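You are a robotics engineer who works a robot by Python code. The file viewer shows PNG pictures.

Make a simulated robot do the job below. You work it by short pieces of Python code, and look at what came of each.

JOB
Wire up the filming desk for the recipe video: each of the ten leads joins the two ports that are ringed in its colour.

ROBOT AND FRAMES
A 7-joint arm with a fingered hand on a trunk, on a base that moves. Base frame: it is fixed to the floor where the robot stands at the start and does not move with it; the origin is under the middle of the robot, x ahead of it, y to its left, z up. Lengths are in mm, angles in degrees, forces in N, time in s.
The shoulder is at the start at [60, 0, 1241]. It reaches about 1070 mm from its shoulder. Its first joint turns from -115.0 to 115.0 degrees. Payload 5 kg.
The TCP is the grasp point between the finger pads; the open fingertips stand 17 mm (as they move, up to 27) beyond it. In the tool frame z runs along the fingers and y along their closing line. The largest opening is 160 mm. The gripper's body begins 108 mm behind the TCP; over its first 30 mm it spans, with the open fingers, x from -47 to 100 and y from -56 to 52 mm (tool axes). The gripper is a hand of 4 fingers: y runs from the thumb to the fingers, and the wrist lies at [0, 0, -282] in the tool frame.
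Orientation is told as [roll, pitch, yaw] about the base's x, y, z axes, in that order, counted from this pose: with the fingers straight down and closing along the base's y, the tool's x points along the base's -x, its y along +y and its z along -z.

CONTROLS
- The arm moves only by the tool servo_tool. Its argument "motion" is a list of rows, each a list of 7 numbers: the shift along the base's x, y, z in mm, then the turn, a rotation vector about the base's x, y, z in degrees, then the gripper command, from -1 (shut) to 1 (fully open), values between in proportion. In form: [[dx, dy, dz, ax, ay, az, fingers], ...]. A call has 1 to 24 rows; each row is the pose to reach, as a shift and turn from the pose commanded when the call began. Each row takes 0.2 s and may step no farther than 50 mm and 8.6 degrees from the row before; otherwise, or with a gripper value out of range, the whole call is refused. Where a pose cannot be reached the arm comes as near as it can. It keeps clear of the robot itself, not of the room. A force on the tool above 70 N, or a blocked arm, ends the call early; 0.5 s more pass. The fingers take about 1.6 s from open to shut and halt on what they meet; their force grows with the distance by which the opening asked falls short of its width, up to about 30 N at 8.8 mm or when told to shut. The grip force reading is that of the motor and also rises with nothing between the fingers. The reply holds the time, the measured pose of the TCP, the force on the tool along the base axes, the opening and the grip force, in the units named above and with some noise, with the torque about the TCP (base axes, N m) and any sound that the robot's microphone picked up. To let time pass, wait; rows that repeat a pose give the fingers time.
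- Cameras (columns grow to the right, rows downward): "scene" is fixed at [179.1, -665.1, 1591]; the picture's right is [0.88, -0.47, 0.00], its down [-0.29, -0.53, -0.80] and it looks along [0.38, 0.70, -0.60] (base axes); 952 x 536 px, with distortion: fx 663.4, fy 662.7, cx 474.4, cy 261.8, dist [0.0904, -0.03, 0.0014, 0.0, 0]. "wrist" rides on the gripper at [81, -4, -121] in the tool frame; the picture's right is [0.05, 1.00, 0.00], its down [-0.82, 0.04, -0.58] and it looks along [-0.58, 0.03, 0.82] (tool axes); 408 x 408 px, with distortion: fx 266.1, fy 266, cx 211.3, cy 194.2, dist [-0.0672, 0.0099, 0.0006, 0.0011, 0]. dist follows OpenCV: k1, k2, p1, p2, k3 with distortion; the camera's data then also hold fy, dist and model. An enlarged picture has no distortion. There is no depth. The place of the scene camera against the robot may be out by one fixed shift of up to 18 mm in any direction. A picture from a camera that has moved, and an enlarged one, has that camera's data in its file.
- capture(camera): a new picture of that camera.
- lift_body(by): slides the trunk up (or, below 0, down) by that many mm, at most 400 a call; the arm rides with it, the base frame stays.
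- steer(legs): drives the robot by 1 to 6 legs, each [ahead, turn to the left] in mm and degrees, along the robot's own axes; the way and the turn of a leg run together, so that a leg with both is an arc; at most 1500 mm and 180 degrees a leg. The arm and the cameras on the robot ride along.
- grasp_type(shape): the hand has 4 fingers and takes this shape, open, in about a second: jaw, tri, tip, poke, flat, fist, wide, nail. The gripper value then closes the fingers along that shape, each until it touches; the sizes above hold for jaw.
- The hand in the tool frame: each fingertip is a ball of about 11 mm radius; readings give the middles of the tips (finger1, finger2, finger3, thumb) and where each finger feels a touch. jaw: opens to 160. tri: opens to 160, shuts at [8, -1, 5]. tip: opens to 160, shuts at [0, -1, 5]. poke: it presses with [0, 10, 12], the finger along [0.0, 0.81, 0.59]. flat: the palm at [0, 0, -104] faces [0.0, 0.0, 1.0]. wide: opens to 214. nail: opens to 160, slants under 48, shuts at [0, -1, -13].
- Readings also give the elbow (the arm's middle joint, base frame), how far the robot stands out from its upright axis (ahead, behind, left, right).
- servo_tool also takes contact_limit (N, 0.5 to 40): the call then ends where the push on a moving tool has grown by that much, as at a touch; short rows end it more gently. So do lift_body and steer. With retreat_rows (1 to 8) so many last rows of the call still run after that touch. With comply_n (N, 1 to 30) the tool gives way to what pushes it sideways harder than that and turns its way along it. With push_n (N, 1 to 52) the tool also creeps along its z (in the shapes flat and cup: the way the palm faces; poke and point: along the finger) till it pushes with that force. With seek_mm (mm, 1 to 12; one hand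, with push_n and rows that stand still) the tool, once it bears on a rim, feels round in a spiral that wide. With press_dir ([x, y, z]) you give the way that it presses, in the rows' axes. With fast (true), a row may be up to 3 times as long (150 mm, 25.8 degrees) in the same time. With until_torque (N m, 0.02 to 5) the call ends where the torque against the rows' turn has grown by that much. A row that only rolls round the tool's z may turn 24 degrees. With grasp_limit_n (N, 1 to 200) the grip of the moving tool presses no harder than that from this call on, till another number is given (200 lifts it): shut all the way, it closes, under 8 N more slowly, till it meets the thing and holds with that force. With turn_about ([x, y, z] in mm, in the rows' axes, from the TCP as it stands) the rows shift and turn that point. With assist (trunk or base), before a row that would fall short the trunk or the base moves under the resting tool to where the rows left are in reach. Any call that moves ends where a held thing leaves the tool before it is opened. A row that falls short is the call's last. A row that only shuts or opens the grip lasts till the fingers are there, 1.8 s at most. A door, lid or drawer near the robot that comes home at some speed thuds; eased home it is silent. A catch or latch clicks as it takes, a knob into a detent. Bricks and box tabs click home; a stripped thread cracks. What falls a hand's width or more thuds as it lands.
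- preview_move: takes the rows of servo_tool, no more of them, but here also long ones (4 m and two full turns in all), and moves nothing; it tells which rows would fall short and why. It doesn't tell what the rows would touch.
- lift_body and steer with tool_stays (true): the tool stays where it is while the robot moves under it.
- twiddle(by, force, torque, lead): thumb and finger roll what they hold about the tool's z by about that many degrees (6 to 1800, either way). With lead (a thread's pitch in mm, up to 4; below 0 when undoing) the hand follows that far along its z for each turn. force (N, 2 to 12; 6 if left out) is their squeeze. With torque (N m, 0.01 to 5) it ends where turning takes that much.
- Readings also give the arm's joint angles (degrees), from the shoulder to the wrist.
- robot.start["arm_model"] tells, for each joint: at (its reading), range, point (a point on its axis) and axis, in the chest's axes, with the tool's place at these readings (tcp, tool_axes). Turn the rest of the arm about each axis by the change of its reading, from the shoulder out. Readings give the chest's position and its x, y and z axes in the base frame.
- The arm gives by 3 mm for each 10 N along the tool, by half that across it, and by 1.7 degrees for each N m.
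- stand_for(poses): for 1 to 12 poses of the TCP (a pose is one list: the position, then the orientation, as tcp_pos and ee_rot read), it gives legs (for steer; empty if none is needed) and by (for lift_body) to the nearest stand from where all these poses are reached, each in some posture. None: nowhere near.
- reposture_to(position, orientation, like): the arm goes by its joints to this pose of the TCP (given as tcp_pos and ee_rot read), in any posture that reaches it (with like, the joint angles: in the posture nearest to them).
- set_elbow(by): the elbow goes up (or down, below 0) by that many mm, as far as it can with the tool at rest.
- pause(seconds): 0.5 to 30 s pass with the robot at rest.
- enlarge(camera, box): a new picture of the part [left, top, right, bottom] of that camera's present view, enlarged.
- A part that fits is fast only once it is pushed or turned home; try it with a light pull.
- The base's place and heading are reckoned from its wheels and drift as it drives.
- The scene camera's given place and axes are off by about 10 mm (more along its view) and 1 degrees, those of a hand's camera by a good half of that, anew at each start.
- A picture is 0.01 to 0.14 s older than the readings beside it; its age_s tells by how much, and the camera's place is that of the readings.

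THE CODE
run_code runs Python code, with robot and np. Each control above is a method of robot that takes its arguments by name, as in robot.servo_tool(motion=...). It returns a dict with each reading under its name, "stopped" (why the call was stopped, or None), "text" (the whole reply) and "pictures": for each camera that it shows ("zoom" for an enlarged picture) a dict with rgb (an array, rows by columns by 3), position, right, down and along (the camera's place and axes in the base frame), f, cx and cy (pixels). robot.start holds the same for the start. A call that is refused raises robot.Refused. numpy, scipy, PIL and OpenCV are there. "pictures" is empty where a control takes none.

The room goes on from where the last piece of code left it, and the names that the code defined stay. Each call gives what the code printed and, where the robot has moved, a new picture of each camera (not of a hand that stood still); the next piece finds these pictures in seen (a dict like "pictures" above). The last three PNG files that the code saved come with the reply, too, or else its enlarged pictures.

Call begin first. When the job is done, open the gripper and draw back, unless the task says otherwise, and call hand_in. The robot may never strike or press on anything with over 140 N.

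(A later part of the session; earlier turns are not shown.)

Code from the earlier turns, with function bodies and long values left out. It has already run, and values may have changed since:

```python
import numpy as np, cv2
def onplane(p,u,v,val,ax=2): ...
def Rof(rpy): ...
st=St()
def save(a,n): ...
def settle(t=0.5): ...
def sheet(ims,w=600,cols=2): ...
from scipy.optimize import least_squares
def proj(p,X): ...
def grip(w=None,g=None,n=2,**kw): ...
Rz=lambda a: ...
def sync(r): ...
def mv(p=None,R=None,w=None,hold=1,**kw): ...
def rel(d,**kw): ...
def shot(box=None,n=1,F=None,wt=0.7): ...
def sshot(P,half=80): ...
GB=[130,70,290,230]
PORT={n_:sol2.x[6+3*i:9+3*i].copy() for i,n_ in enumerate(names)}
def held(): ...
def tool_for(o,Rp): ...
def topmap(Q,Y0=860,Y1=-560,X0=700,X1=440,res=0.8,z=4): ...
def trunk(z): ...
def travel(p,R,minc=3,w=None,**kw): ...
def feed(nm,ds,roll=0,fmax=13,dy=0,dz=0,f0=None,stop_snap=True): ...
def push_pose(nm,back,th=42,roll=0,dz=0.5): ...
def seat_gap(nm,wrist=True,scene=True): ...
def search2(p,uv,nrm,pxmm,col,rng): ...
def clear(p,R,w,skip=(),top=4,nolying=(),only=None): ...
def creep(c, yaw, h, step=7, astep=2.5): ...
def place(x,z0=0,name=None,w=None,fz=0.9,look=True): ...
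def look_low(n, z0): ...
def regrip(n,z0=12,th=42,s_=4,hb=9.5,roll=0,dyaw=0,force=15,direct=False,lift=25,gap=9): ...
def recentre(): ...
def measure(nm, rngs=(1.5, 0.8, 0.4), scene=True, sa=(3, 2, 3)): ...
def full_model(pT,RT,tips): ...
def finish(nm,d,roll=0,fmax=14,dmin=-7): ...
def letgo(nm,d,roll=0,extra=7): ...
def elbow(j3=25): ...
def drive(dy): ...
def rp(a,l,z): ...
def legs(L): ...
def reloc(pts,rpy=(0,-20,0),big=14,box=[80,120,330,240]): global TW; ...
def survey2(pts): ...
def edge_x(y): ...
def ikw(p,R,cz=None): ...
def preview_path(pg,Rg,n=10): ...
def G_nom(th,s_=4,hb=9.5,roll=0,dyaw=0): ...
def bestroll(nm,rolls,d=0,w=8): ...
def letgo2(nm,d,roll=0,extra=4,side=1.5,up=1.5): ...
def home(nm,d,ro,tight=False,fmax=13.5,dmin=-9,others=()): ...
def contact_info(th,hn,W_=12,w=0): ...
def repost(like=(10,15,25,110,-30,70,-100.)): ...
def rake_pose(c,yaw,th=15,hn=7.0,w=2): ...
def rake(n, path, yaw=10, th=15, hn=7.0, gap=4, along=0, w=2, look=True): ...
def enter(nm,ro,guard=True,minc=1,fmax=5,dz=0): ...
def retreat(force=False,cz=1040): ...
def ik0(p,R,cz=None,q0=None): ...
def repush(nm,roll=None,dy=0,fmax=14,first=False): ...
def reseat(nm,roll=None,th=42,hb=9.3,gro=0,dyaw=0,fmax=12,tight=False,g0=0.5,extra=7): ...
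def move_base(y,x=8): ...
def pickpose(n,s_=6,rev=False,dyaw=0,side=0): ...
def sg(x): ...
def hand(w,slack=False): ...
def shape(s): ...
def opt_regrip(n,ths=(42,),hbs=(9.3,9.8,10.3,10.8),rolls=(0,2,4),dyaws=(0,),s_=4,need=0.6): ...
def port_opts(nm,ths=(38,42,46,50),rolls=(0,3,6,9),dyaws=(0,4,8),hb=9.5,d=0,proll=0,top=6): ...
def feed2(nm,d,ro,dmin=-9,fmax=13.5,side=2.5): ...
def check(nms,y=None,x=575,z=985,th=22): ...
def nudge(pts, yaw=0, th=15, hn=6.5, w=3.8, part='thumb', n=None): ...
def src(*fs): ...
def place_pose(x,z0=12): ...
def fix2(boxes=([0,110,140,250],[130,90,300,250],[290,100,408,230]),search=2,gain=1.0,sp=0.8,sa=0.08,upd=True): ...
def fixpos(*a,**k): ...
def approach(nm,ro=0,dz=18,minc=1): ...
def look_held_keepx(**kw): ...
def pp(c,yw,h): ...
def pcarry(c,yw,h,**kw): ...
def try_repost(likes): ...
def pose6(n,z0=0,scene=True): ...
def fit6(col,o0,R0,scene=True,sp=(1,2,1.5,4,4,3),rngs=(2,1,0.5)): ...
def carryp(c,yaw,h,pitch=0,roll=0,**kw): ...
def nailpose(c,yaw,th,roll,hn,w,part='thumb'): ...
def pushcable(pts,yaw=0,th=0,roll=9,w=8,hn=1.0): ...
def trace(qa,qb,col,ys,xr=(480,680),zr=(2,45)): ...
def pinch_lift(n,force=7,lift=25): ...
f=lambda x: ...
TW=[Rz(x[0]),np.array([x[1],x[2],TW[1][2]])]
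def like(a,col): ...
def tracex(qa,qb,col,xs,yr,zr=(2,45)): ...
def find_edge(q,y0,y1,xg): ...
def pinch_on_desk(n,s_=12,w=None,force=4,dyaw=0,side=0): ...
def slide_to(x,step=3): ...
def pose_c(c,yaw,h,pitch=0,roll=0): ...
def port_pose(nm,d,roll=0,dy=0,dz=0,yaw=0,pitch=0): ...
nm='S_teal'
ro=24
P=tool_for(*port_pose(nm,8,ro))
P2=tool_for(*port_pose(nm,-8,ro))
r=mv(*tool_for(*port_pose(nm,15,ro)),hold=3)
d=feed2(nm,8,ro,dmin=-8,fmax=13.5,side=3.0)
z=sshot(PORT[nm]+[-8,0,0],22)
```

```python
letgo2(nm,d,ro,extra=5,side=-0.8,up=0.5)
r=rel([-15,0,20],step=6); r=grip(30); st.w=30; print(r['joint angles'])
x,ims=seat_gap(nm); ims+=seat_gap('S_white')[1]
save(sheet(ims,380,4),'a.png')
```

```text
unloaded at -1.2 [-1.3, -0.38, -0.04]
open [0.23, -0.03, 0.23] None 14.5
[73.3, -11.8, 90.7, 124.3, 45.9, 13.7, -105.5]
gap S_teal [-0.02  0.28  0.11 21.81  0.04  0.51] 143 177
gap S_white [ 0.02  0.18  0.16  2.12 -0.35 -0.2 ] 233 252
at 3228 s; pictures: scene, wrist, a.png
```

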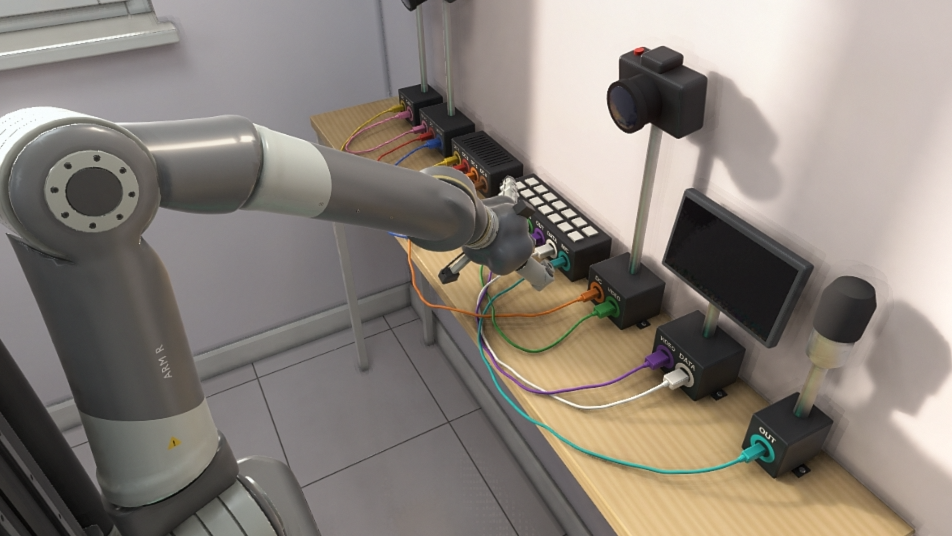

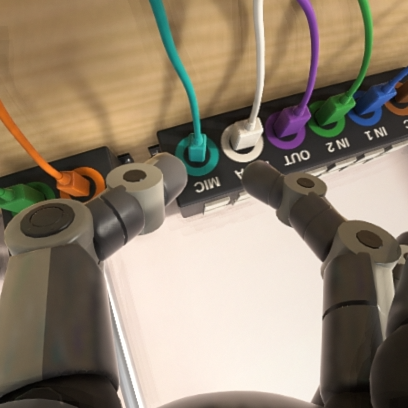

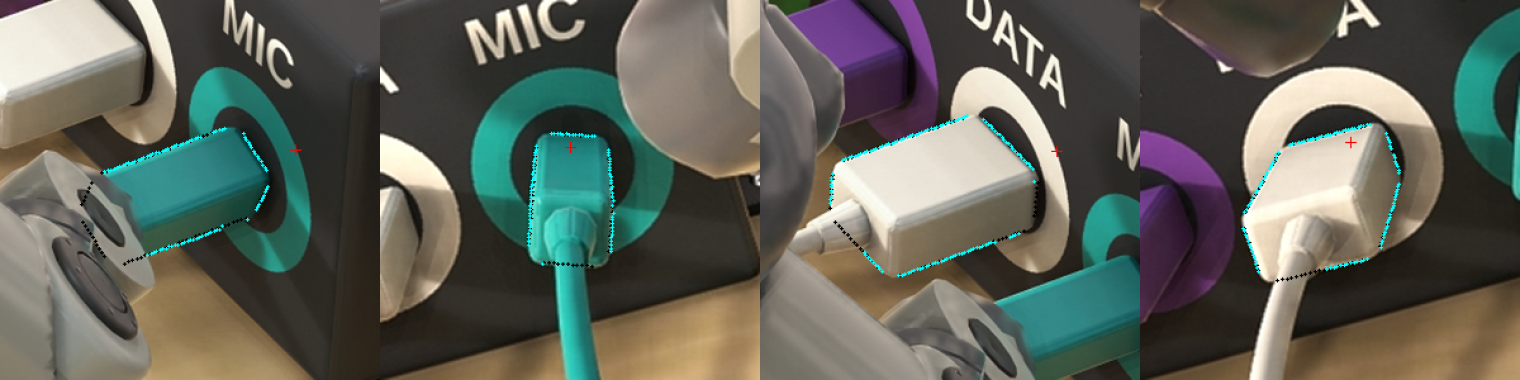

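```python
r=travel([590,30,1010],Rof([0,-25,0]),w=40,guard=False); trunk(1020)
r=travel([480,-50,1120],Rof([0,-5,0]),w=30,guard=False); r=travel([440,-130,1180],Rof([0,0,0]),guard=False); repost()
r=travel([540,-320,1040],Rof([0,-15,0]),w=60)
ims=check(['X_teal'],y=-370,x=565,z=1000)+check(['M_white','M_purple'],x=570,z=995)+check(['B_green','B_orange'])
save(sheet(ims,300,6),'a.png')
ims=check(['S_teal','S_white','S_purple'])+check(['S_green','S_blue','S_brown'])
save(sheet(ims,300,6),'b.png')
```

```text
reposture None [18.7, -10.5, 25.7, 97.1, -32.8, 112.9, -117.1]
gap X_teal [ 0.17  0.1  -0.    5.19  0.23 -0.26] 158 190
gap M_white [ 0.07 -0.06 -0.11 -0.08 -1.2   0.04] 264 264
gap M_purple [ 0.07  0.19 -0.06 -1.27  0.61  0.08] 191 216
gap B_green [ 0.15  0.33 -0.25 -0.1  -0.43 -0.92] 249 263
gap B_orange [-0.01  0.1   0.05 15.28 -0.03  0.1 ] 207 208
gap S_teal [-0.01  0.11  0.07 20.89  0.05 -0.12] 196 212
gap S_white [ 0.    0.19  0.12  1.95 -0.2  -0.16] 237 260
gap S_purple [ 0.07  0.04 -0.11  0.24 -0.22 -0.27] 232 250
gap S_green [ 0.28  0.2  -0.04 -1.63  0.08  0.31] 248 258
gap S_blue [ 0.09  0.1   0.   -0.04  0.1  -0.04] 246 257
gap S_brown [ 0.57  0.15 -0.26 11.2  -1.24 -1.25] 188 217
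at 3252 s; pictures: scene, wrist, a.png, b.png
```

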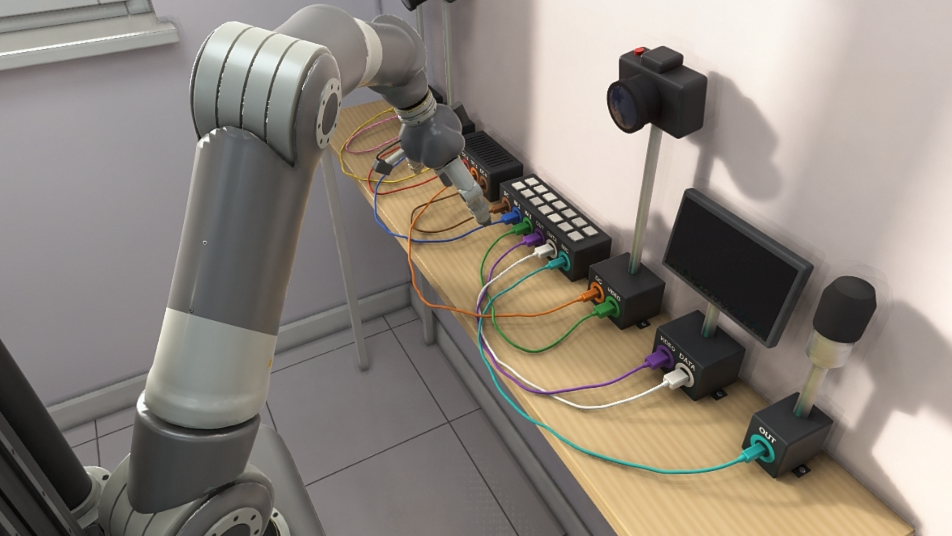

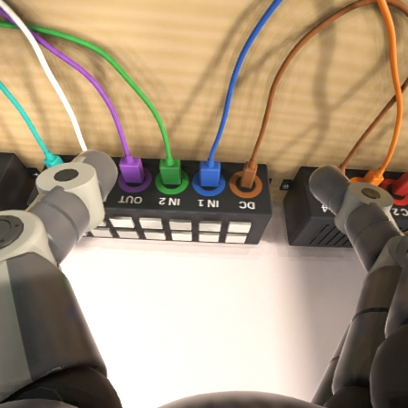

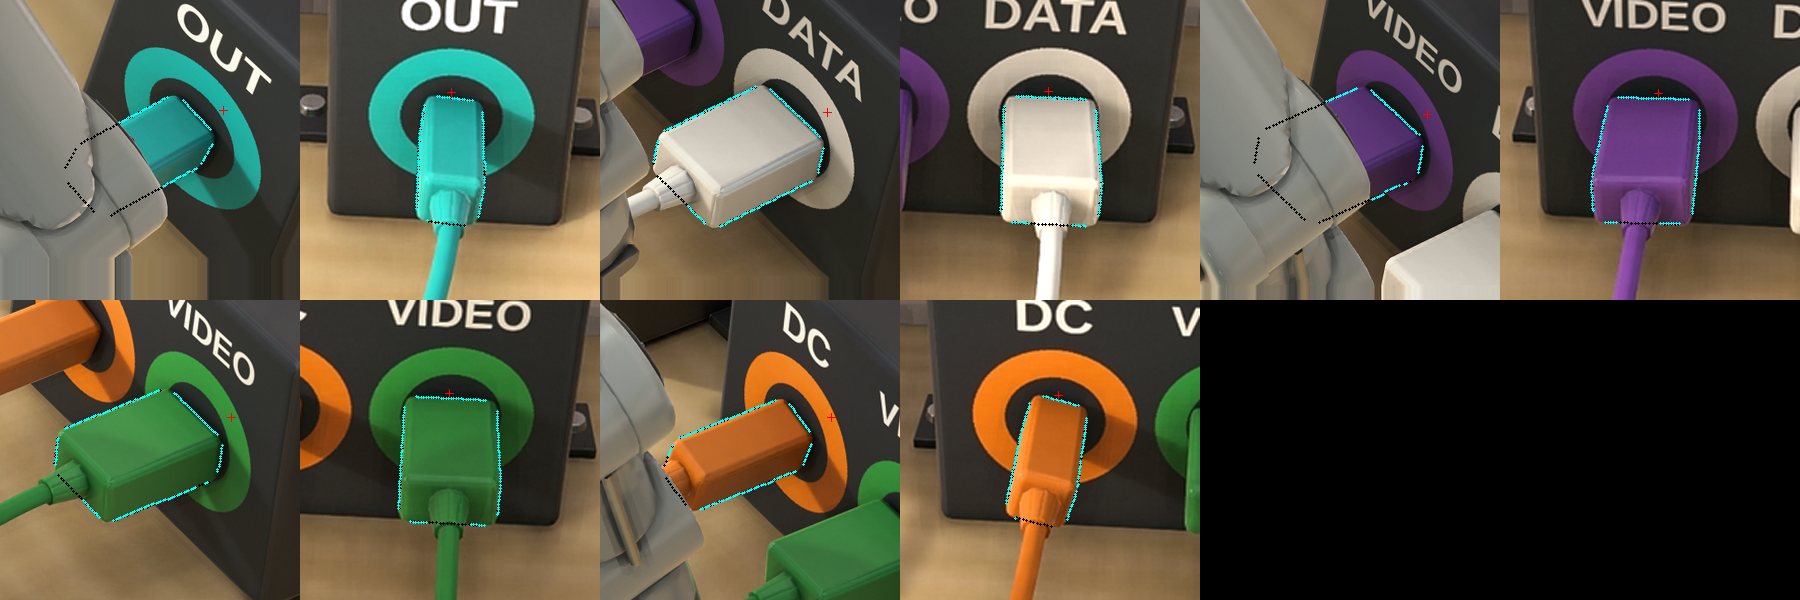

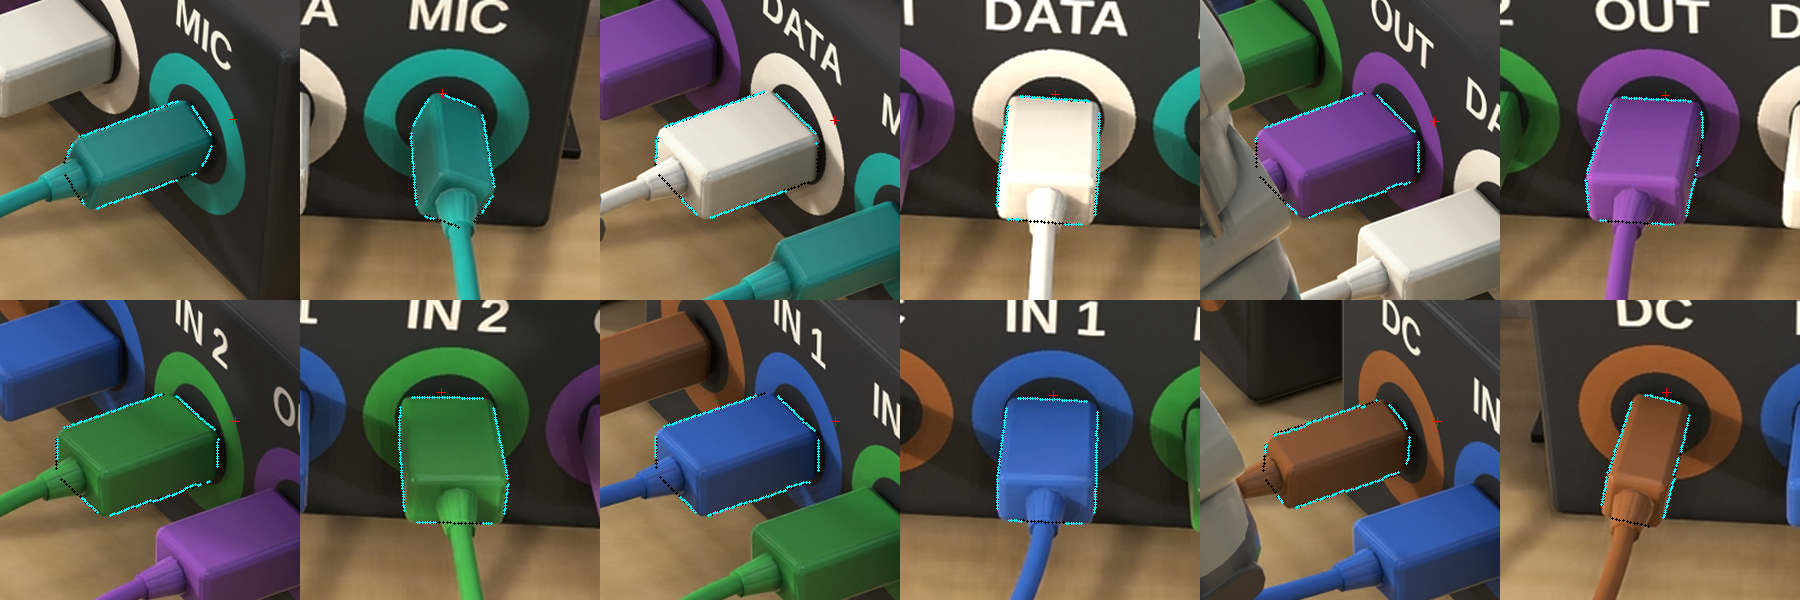

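```python
r=travel([520,120,1080],Rof([0,-10,0]),w=30,guard=False); trunk(1040); r=travel([435,-190,1180],Rof([0,0,0]),guard=False); repost(); r=settle(0.5); print(r['stands out'])
h=st.last['robot x, y, heading']; r=legs([[70-h[0],0]]); h=r['robot x, y, heading']
r=legs([[0,90-h[2]]]); h=r['robot x, y, heading']; r=legs([[330-h[1],0]]); h=r['robot x, y, heading']
r=legs([[0,-h[2]]]); h=r['robot x, y, heading']; r=legs([[8-h[0],0]])
r=travel([500,400,1080],Rof([0,-20,0]),w=160,guard=False)
q=shot([60,100,360,230],n=2); im=q['rgb'].copy()
for n_ in PORT:
    uv=proj(q,PORT[n_]); 
    if 0<uv[0]<im.shape[1] and 0<uv[1]<im.shape[0]: cv2.circle(im,(int(uv[0]),int(uv[1])),3,(0,255,255),-1); cv2.putText(im,n_,(int(uv[0])-20,int(uv[1])-38),0,0.35,(255,255,0),1)
save(im,'a.png'); qC=q; print(im.shape)
```

```text
reposture None [24.2, -13.0, 21.5, 102.4, -30.2, 109.0, -125.0]
[478.0, 302.0, 345.0, 345.0]
[57.4, 0] None [70.5, -228.0, 2.2] [480.2, -196.6, 1180.5] None
[0, 87.8] None [68.9, -226.0, 87.0] [75.0, 184.6, 1180.9] None
[556.0, 0] None [101.1, 341.9, 87.1] [102.4, 754.0, 1180.8] None
[0, -87.1] None [96.1, 339.1, 3.1] [506.8, 376.5, 1181.2] None
[-88.1, 0] None [6.5, 337.2, 2.9] [416.4, 372.4, 1181.8] None
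(577, 802, 3)
at 3275 s; pictures: scene, wrist, a.png
```

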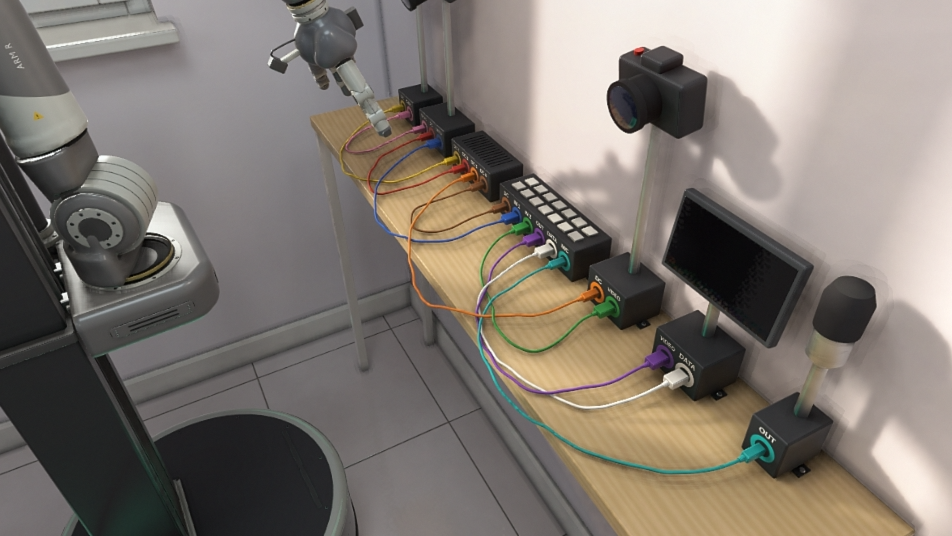

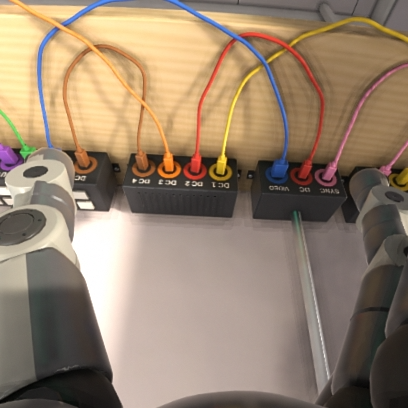

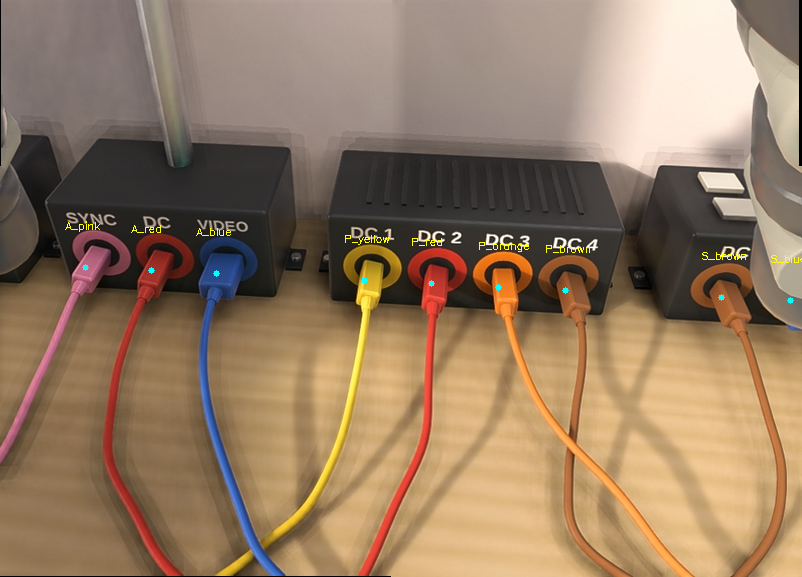

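```python
obs={'A_pink':(101,254),'A_red':(164,257),'A_blue':(228,259),'P_yellow':(372,267),'P_red':(437,270),'P_orange':(502,273),'P_brown':(568,277),'S_brown':(722,287)}
Pw=np.array([onplane(qC,*uv,PORT[n_][2]) for n_,uv in obs.items()]); Wp=np.array([PORT[n_] for n_ in obs]); print((Pw-Wp).round(1)[:,:2].T)
Bp=(Pw-TW[1])@TW[0]
f=lambda x:((Bp@Rz(x[0]).T+[x[1],x[2],TW[1][2]])-Wp)[:,:2].ravel()
x=least_squares(f,np.zeros(3)).x; print(x,f(x).round(1)); TW=[Rz(x[0]),np.array([x[1],x[2],TW[1][2]])]
sync(settle(0.5))
B_,W_,res=reloc([[540,200,1020],[540,400,1020],[540,600,1020]],big=4)
ims=check(['L_yellow','L_pink'])+check(['A_pink','A_red','A_blue'])
save(sheet(ims,300,6),'a.png')
ims=check(['P_yellow','P_red','P_orange','P_brown'])+check(['S_brown'])
save(sheet(ims,300,6),'b.png')
```

```text
[[12.8 12.7 13.6 12.4 12.5 12.5 11.6  9.1]
 [-3.5 -3.2 -3.  -3.2 -3.3 -3.2 -3.5 -3.2]]
[ 1.45 -0.14 -1.35] [-0.8 -0.3 -0.6  0.1  0.7  0.3  0.2  0.   0.6 -0.1  0.9  0.1  0.4 -0.2 -1.4  0.1]
0 0 [ 0.54 -0.63  0.21 -0.02  0.    0.05] [ 0.18 -0.34  0.01  0.04  0.02  0.05] 7
0 1 [ 0.57 -0.64  0.27 -0.02  0.01  0.05] [ 0.18 -0.32 -0.01  0.04  0.02  0.04] 7
1 0 [1.11 0.06 1.15 0.04 0.03 0.15] [ 0.03 -0.16 -0.01  0.01  0.    0.02] 6
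1 1 [1.12 0.15 1.14 0.03 0.03 0.14] [ 0.02 -0.23 -0.    0.02  0.    0.03] 6
2 0 [ 0.66  0.85  0.05 -0.05  0.11  0.03] [ 0.18 -0.12  0.16  0.02  0.04  0.01] 5
2 1 [ 0.69  0.86  0.1  -0.05  0.12  0.03] [ 0.17 -0.13  0.14  0.02  0.04  0.02] 5
TW [ 1.5   0.83 -1.54  0.01] rms [0.26 0.65 0.58]
gap L_yellow [0.4  0.05 0.2  0.66 0.49 0.16] 210 215
gap L_pink [ 0.23 -0.03  0.06  3.07 -0.33  0.13] 209 217
gap A_pink [ 0.21  0.07  0.04 14.99 -0.15  0.37] 213 215
gap A_red [ 0.41  0.21 -0.06 13.14 -2.13 -0.8 ] 213 219
gap A_blue [ 0.05  0.23 -0.01  0.97  0.25  0.42] 241 257
gap P_yellow [ 0.06  0.1   0.07 12.54 -0.27 -0.14] 209 219
gap P_red [ 0.53  0.52 -0.21 14.91 -0.52 -2.28] 193 216
gap P_orange [ 0.28  0.07  0.03 -1.22  0.87  0.74] 197 211
gap P_brown [ 0.73 -0.12 -0.   16.89 -0.75  1.68] 205 217
gap S_brown [ 0.57  0.18 -0.23 12.85 -1.38 -1.15] 185 214
at 3292 s; pictures: scene, wrist, a.png, b.png
```

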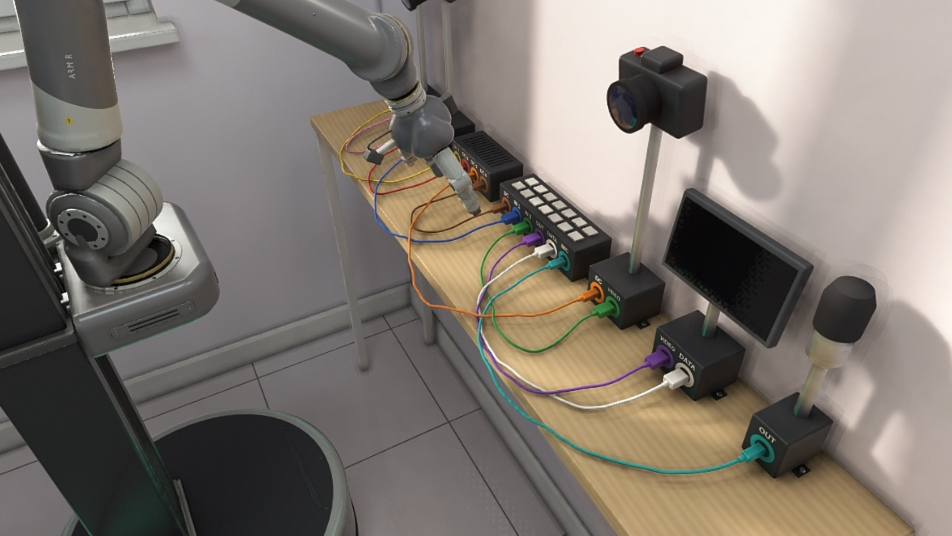

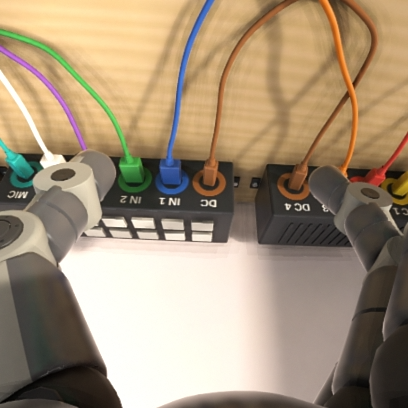

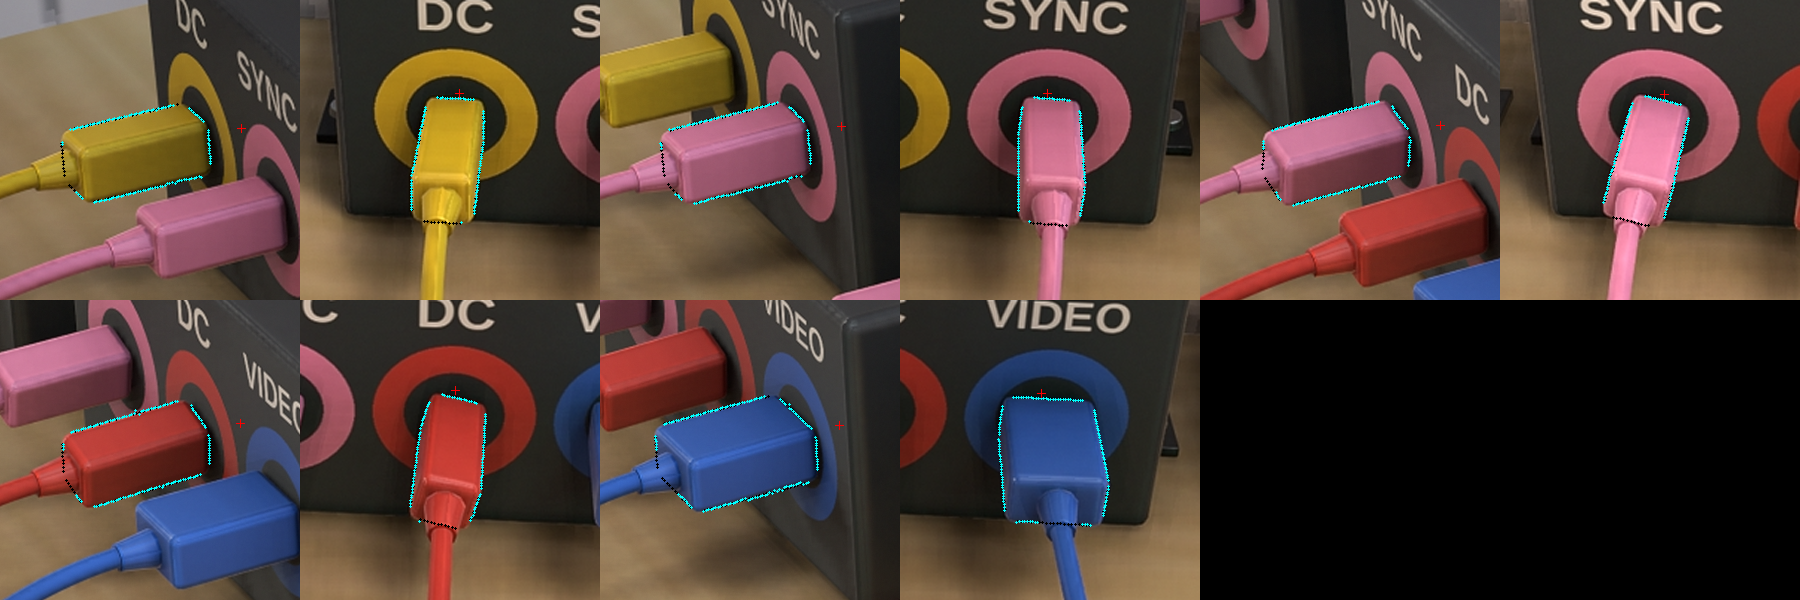

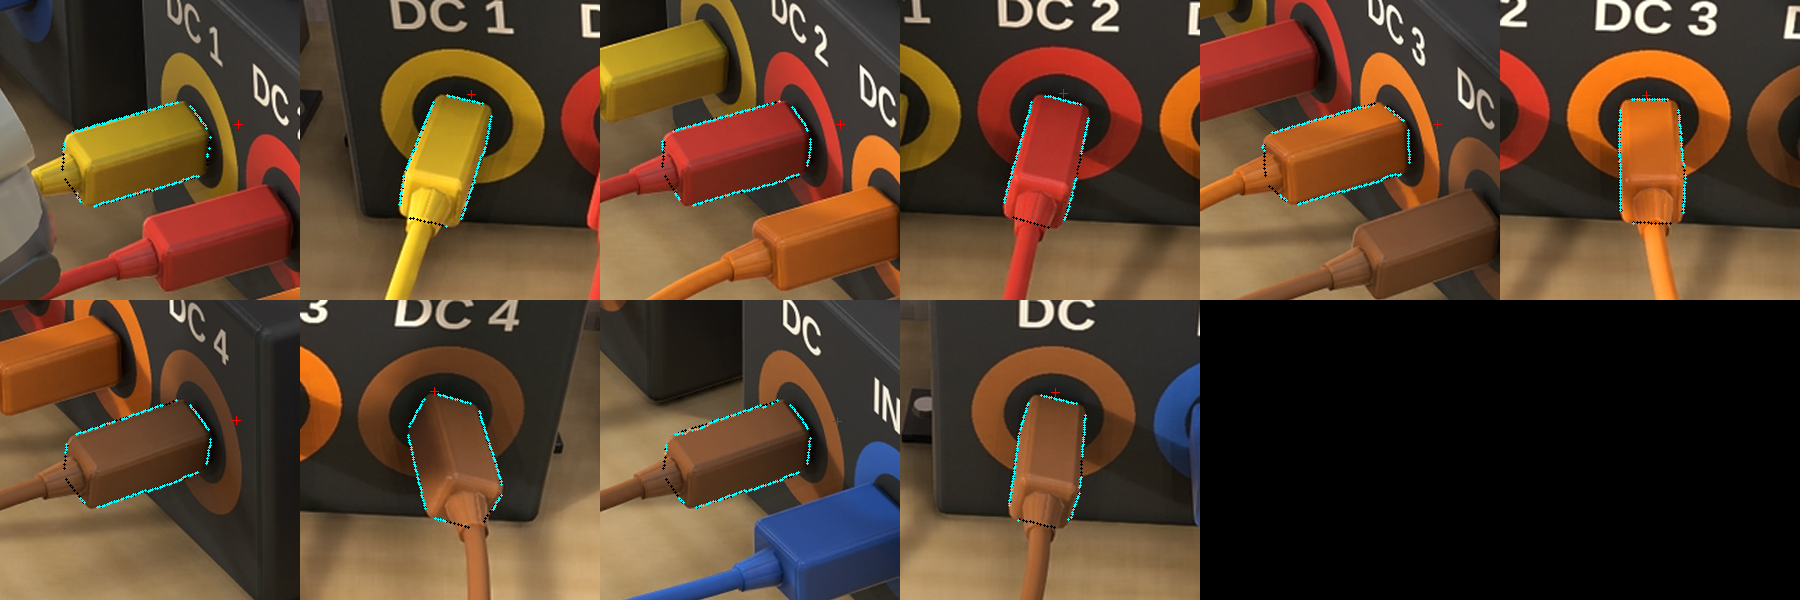

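```python
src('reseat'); st.slack=False
for nm in ('S_brown','P_brown','P_red','A_red'):
    for th_ in (42,):
        print(nm,[(ro,clear(*push_pose(nm,7,th_,ro),6,skip=[(k,b+nm) for k in('finger','thumb','nails') for b in('plug_','boot_')],top=1)[0]) for ro in (-4,0,4,8,12,16)])
print(st.last['joint angles'])
save(shot(GB)['rgb'],'a.png')
```

```text
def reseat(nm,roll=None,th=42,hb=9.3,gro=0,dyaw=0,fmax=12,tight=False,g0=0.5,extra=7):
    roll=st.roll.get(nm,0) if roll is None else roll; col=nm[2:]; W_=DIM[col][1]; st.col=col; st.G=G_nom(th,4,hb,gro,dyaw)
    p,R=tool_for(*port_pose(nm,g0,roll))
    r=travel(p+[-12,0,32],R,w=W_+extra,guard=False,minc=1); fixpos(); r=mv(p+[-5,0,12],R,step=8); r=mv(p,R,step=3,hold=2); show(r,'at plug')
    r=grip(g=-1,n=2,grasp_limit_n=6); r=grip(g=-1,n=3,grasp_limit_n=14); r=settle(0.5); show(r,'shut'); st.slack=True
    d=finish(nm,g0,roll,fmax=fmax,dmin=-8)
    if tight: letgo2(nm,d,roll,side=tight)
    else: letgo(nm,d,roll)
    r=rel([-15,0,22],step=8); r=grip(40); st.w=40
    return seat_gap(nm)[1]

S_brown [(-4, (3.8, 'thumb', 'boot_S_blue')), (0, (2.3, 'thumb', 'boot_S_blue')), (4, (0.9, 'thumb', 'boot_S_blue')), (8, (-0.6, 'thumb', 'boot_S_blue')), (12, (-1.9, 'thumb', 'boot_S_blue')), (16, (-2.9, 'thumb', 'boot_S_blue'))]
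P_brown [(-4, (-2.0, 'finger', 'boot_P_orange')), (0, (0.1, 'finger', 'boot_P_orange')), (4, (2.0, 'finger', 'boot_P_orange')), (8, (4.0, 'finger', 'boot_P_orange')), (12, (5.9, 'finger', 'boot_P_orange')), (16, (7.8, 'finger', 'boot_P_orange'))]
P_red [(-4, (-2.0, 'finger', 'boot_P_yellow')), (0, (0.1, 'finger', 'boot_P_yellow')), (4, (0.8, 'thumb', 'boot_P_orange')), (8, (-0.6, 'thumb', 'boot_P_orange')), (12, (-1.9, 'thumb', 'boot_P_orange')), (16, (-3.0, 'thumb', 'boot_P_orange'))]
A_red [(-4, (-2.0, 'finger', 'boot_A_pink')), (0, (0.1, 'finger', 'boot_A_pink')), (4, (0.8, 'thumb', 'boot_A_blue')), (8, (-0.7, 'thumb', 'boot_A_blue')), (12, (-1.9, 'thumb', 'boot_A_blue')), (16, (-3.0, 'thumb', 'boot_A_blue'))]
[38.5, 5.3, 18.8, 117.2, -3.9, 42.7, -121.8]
at 3292 s; pictures: a.png
```

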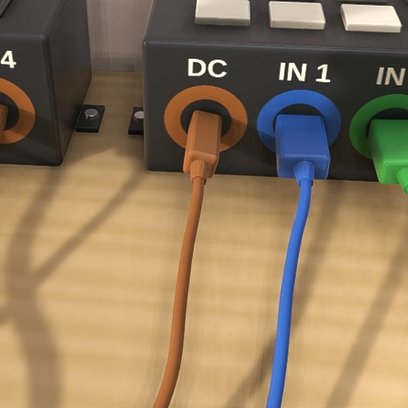

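```python
nm='S_brown'; trunk(950)
for sl in (False,True):
    st.slack=sl; print([(ro,clear(*push_pose(nm,6,42,ro),7,skip=[(k,b+nm) for k in('finger','thumb','nails') for b in('plug_','boot_')],top=3)) for ro in (-3,0)])
st.slack=False
print(preview_path(*push_pose(nm,6,42,-1))[:100])
ims=repush(nm,-1,0.5,fmax=12)
ims+=seat_gap('S_blue')[1]
save(sheet(ims,380,4),'a.png')
```

```text
[(-3, [(2.8, 'thumb', 'boot_S_blue'), (2.9, 'thumb', 'plug_S_blue'), (8.0, 'nails', 'plug_S_blue')]), (0, [(1.7, 'thumb', 'boot_S_blue'), (2.8, 'thumb', 'plug_S_blue'), (8.4, 'nails', 'plug_S_blue')])]
[(-3, [(-1.2, 'idleRs', 'desk'), (1.2, 'idleFs', 'P'), (2.8, 'thumb', 'boot_S_blue')]), (0, [(1.2, 'idleFs', 'P'), (1.7, 'thumb', 'boot_S_blue'), (2.8, 'thumb', 'plug_S_blue')])]
every row is in reach
[(2.1, 'thumb', 'boot_S_blue'), (2.8, 'thumb', 'plug_S_blue'), (8.3, 'nails', 'plug_S_blue')]
fix2 [-0.01 -1.01 -0.29] [-0.18  0.23  0.2 ] [('S_green', 0.4), ('S_purple', 0.7), ('S_white', 0.68), ('S_brown', 0.85), ('S_blue', 0.37), ('P_red', 0.56), ('P_orange', 0.8), ('P_brown', 0.78)]
at push w 16.6 gf 0.2 F [-0.3, 0.39, -0.11] tips [-0.1, 18.6, 5.6] [-0.6, -21.8, 3.8] [30.3, 124.2, -15.7] touch None 
push 14:-0/0/0 w6 12:-0/0/0 w6 10:-0/0/0 w6 8:-1/-1/-0 w6 6:-2/0/-0 w8 5:-2/-0/0 w7 4:-4/-0/0 w6 3:-5/0/-0 w6 2:-7/-0/-0 w7 1:-7/-0/-0 w9 0:-8/1/0 w7 -1:-11/2/0 w8
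STOPPED stopped in row 5: the held thing left the tool; the commanded pose is now the measured one
t 3317.0 tcp [639.4, 205.0, 913.7] rot [1.6, -42.2, -1.7] F [0.4, -0.4, 0.3] M [0.01, 0.01, -0.04] w 12.2 gf 0.0 stop stopped in row 5: the held thing left the tool; the commanded pose is now the measu
gap S_brown [ 0.38  0.07  0.06  3.95 -0.02  0.33] 140 177
gap S_blue [ 0.1  -0.01  0.21  0.37  0.26  0.27] 166 199
at 3321 s; pictures: scene, wrist, a.png
```

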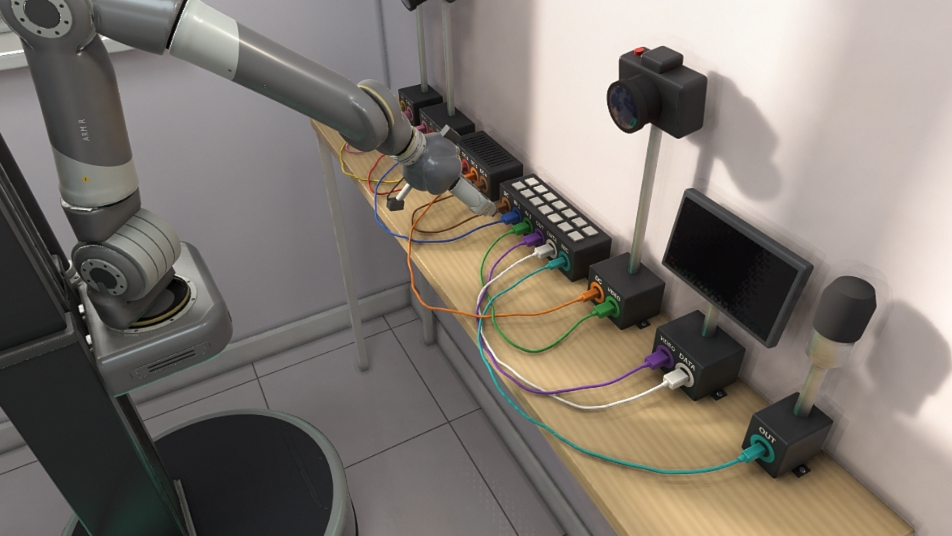

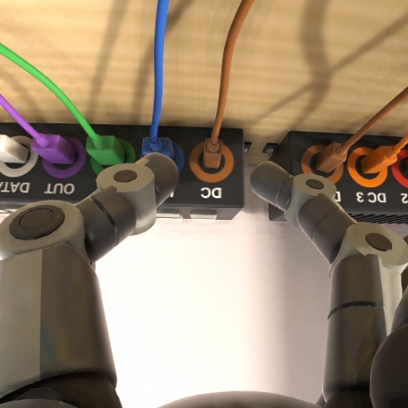

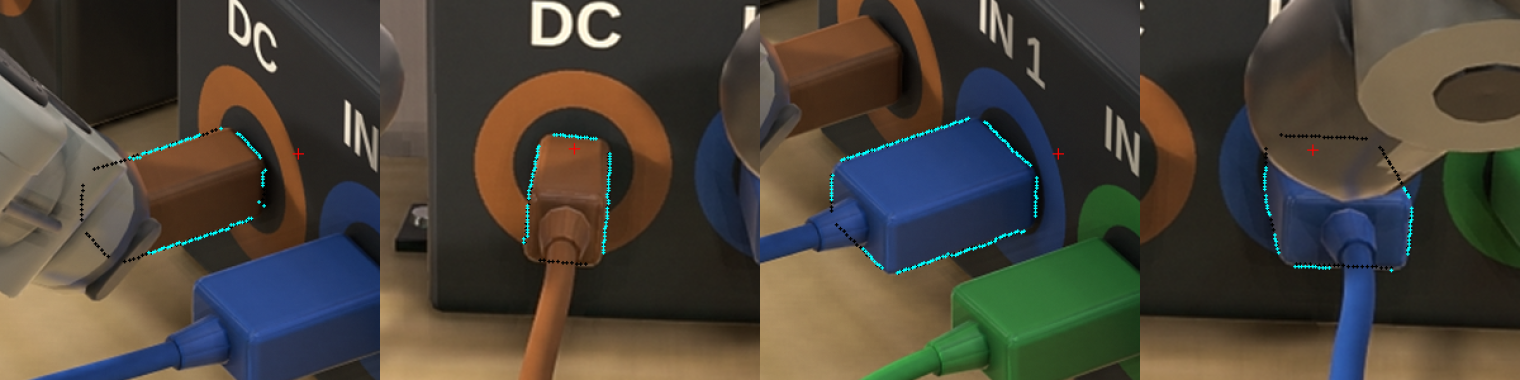

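```python
nm='P_brown'
r=rel([-15,0,25],step=8); r=grip(18); st.w=18
for sl in (False,True):
    st.slack=sl; print([(ro,clear(*push_pose(nm,3,42,ro),8,skip=[(k,b+nm) for k in('finger','thumb','nails') for b in('plug_','boot_')],top=2)) for ro in (12,16)])
st.slack=False
p,R=push_pose(nm,20,42,15); print(preview_path(p+[-8,0,40],R)[:100])
ims=repush(nm,15,-0.5,fmax=11)
ims+=seat_gap('P_orange')[1]
save(sheet(ims,380,4),'a.png')
```

```text
[(12, [(3.9, 'finger', 'plug_P_orange'), (5.4, 'finger', 'boot_P_orange')]), (16, [(5.1, 'finger', 'plug_P_orange'), (7.2, 'finger', 'boot_P_orange')])]
[(12, [(2.8, 'idleRs', 'boot_P_yellow'), (3.1, 'idleFs', 'P')]), (16, [(5.1, 'finger', 'plug_P_orange'), (7.2, 'finger', 'boot_P_orange')])]
every row is in reach
[(6.7, 'finger', 'plug_P_orange'), (7.0, 'finger', 'boot_P_orange'), (9.2, 'nails', 'plug_P_orange')]
fix2 [-1.62  1.02  0.04] [-0.01 -0.04 -0.12] [('S_brown', 0.53), ('S_blue', 0.46), ('P_red', 0.69), ('P_orange', 0.69), ('P_brown', 0.59), ('P_yellow', 0.72)]
at push w 18.1 gf 0.1 F [-0.04, -0.14, 0.01] tips [-0.8, 18.4, 7.1] [0.5, -22.1, 3.7] [29.5, 122.7, -11.8] touch None 
push 14:0/-0/0 w6 12:-0/0/-0 w6 10:0/-0/-0 w6 8:-1/0/-0 w6 6:-2/-1/0 w7 5:-2/-0/0 w8 4:-3/0/-1 w8 3:-4/-0/-1 w7 2:-4/-0/-0 w8 1:-4/-0/-0 w6 0:-4/0/-0 w9 -1:-6/1/0 w10
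gap P_brown [ 0.47 -0.01  0.03 14.87 -0.2   0.25] 155 183
gap P_orange [ 0.42 -0.22  0.02 -1.86 -1.41  2.67] 174 201
at 3348 s; pictures: scene, wrist, a.png
```

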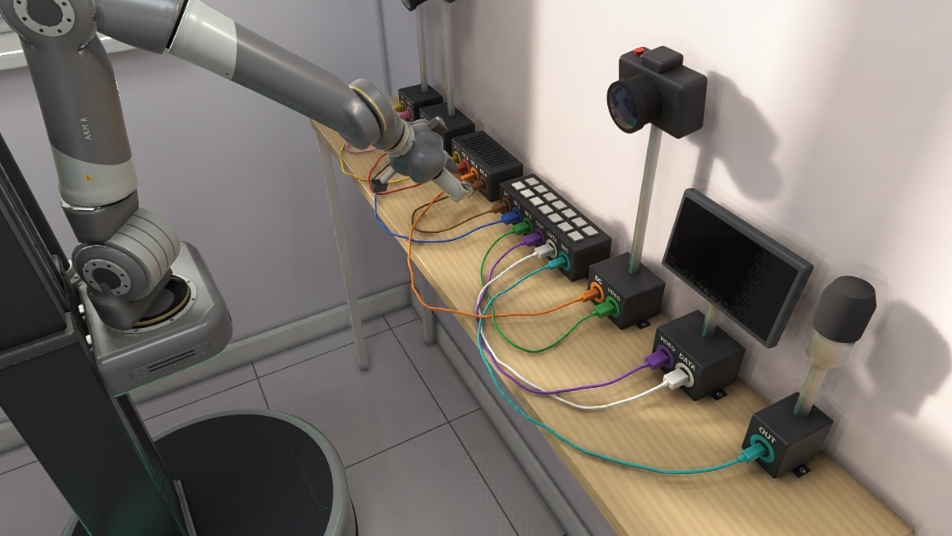

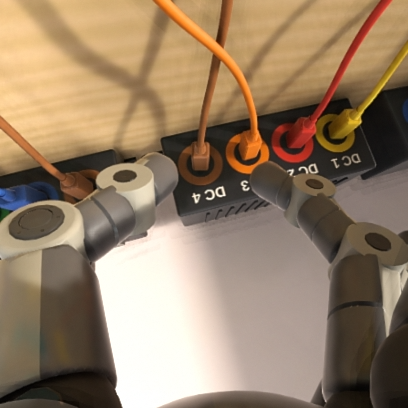

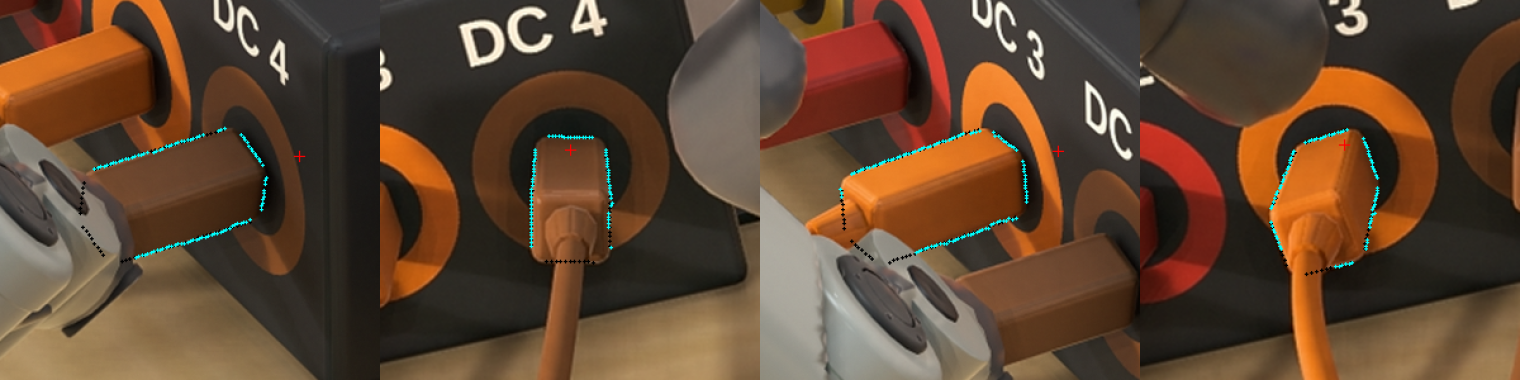

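```python
r=travel([590,320,1005],Rof([0,-25,0]),w=40,guard=False); trunk(1020); r=settle(10)
ims=check(['P_yellow','P_red','P_orange','P_brown'])+check(['S_brown','S_blue'])
save(sheet(ims,300,6),'b.png')
Q=survey2([[500,150,1120],[500,350,1120],[500,560,1120],[490,740,1120]])
save(topmap(Q,860,-20,X1=400,res=0.55),'a.png')
```

```text
gap P_yellow [ 0.06  0.11  0.06 12.44 -0.21 -0.07] 207 219
gap P_red [ 0.52  0.53 -0.21 15.14 -0.54 -2.28] 194 216
gap P_orange [ 0.34 -0.17 -0.13 -1.41 -0.81  3.01] 201 215
gap P_brown [ 0.53  0.01  0.06 16.02 -0.32  0.28] 203 216
gap S_brown [ 0.35  0.53 -0.04 12.41 -0.28  1.25] 153 214
gap S_blue [ 0.01  0.06 -0.01  1.01  0.73  0.44] 243 258
at 3373 s; pictures: scene, wrist, b.png, a.png
```

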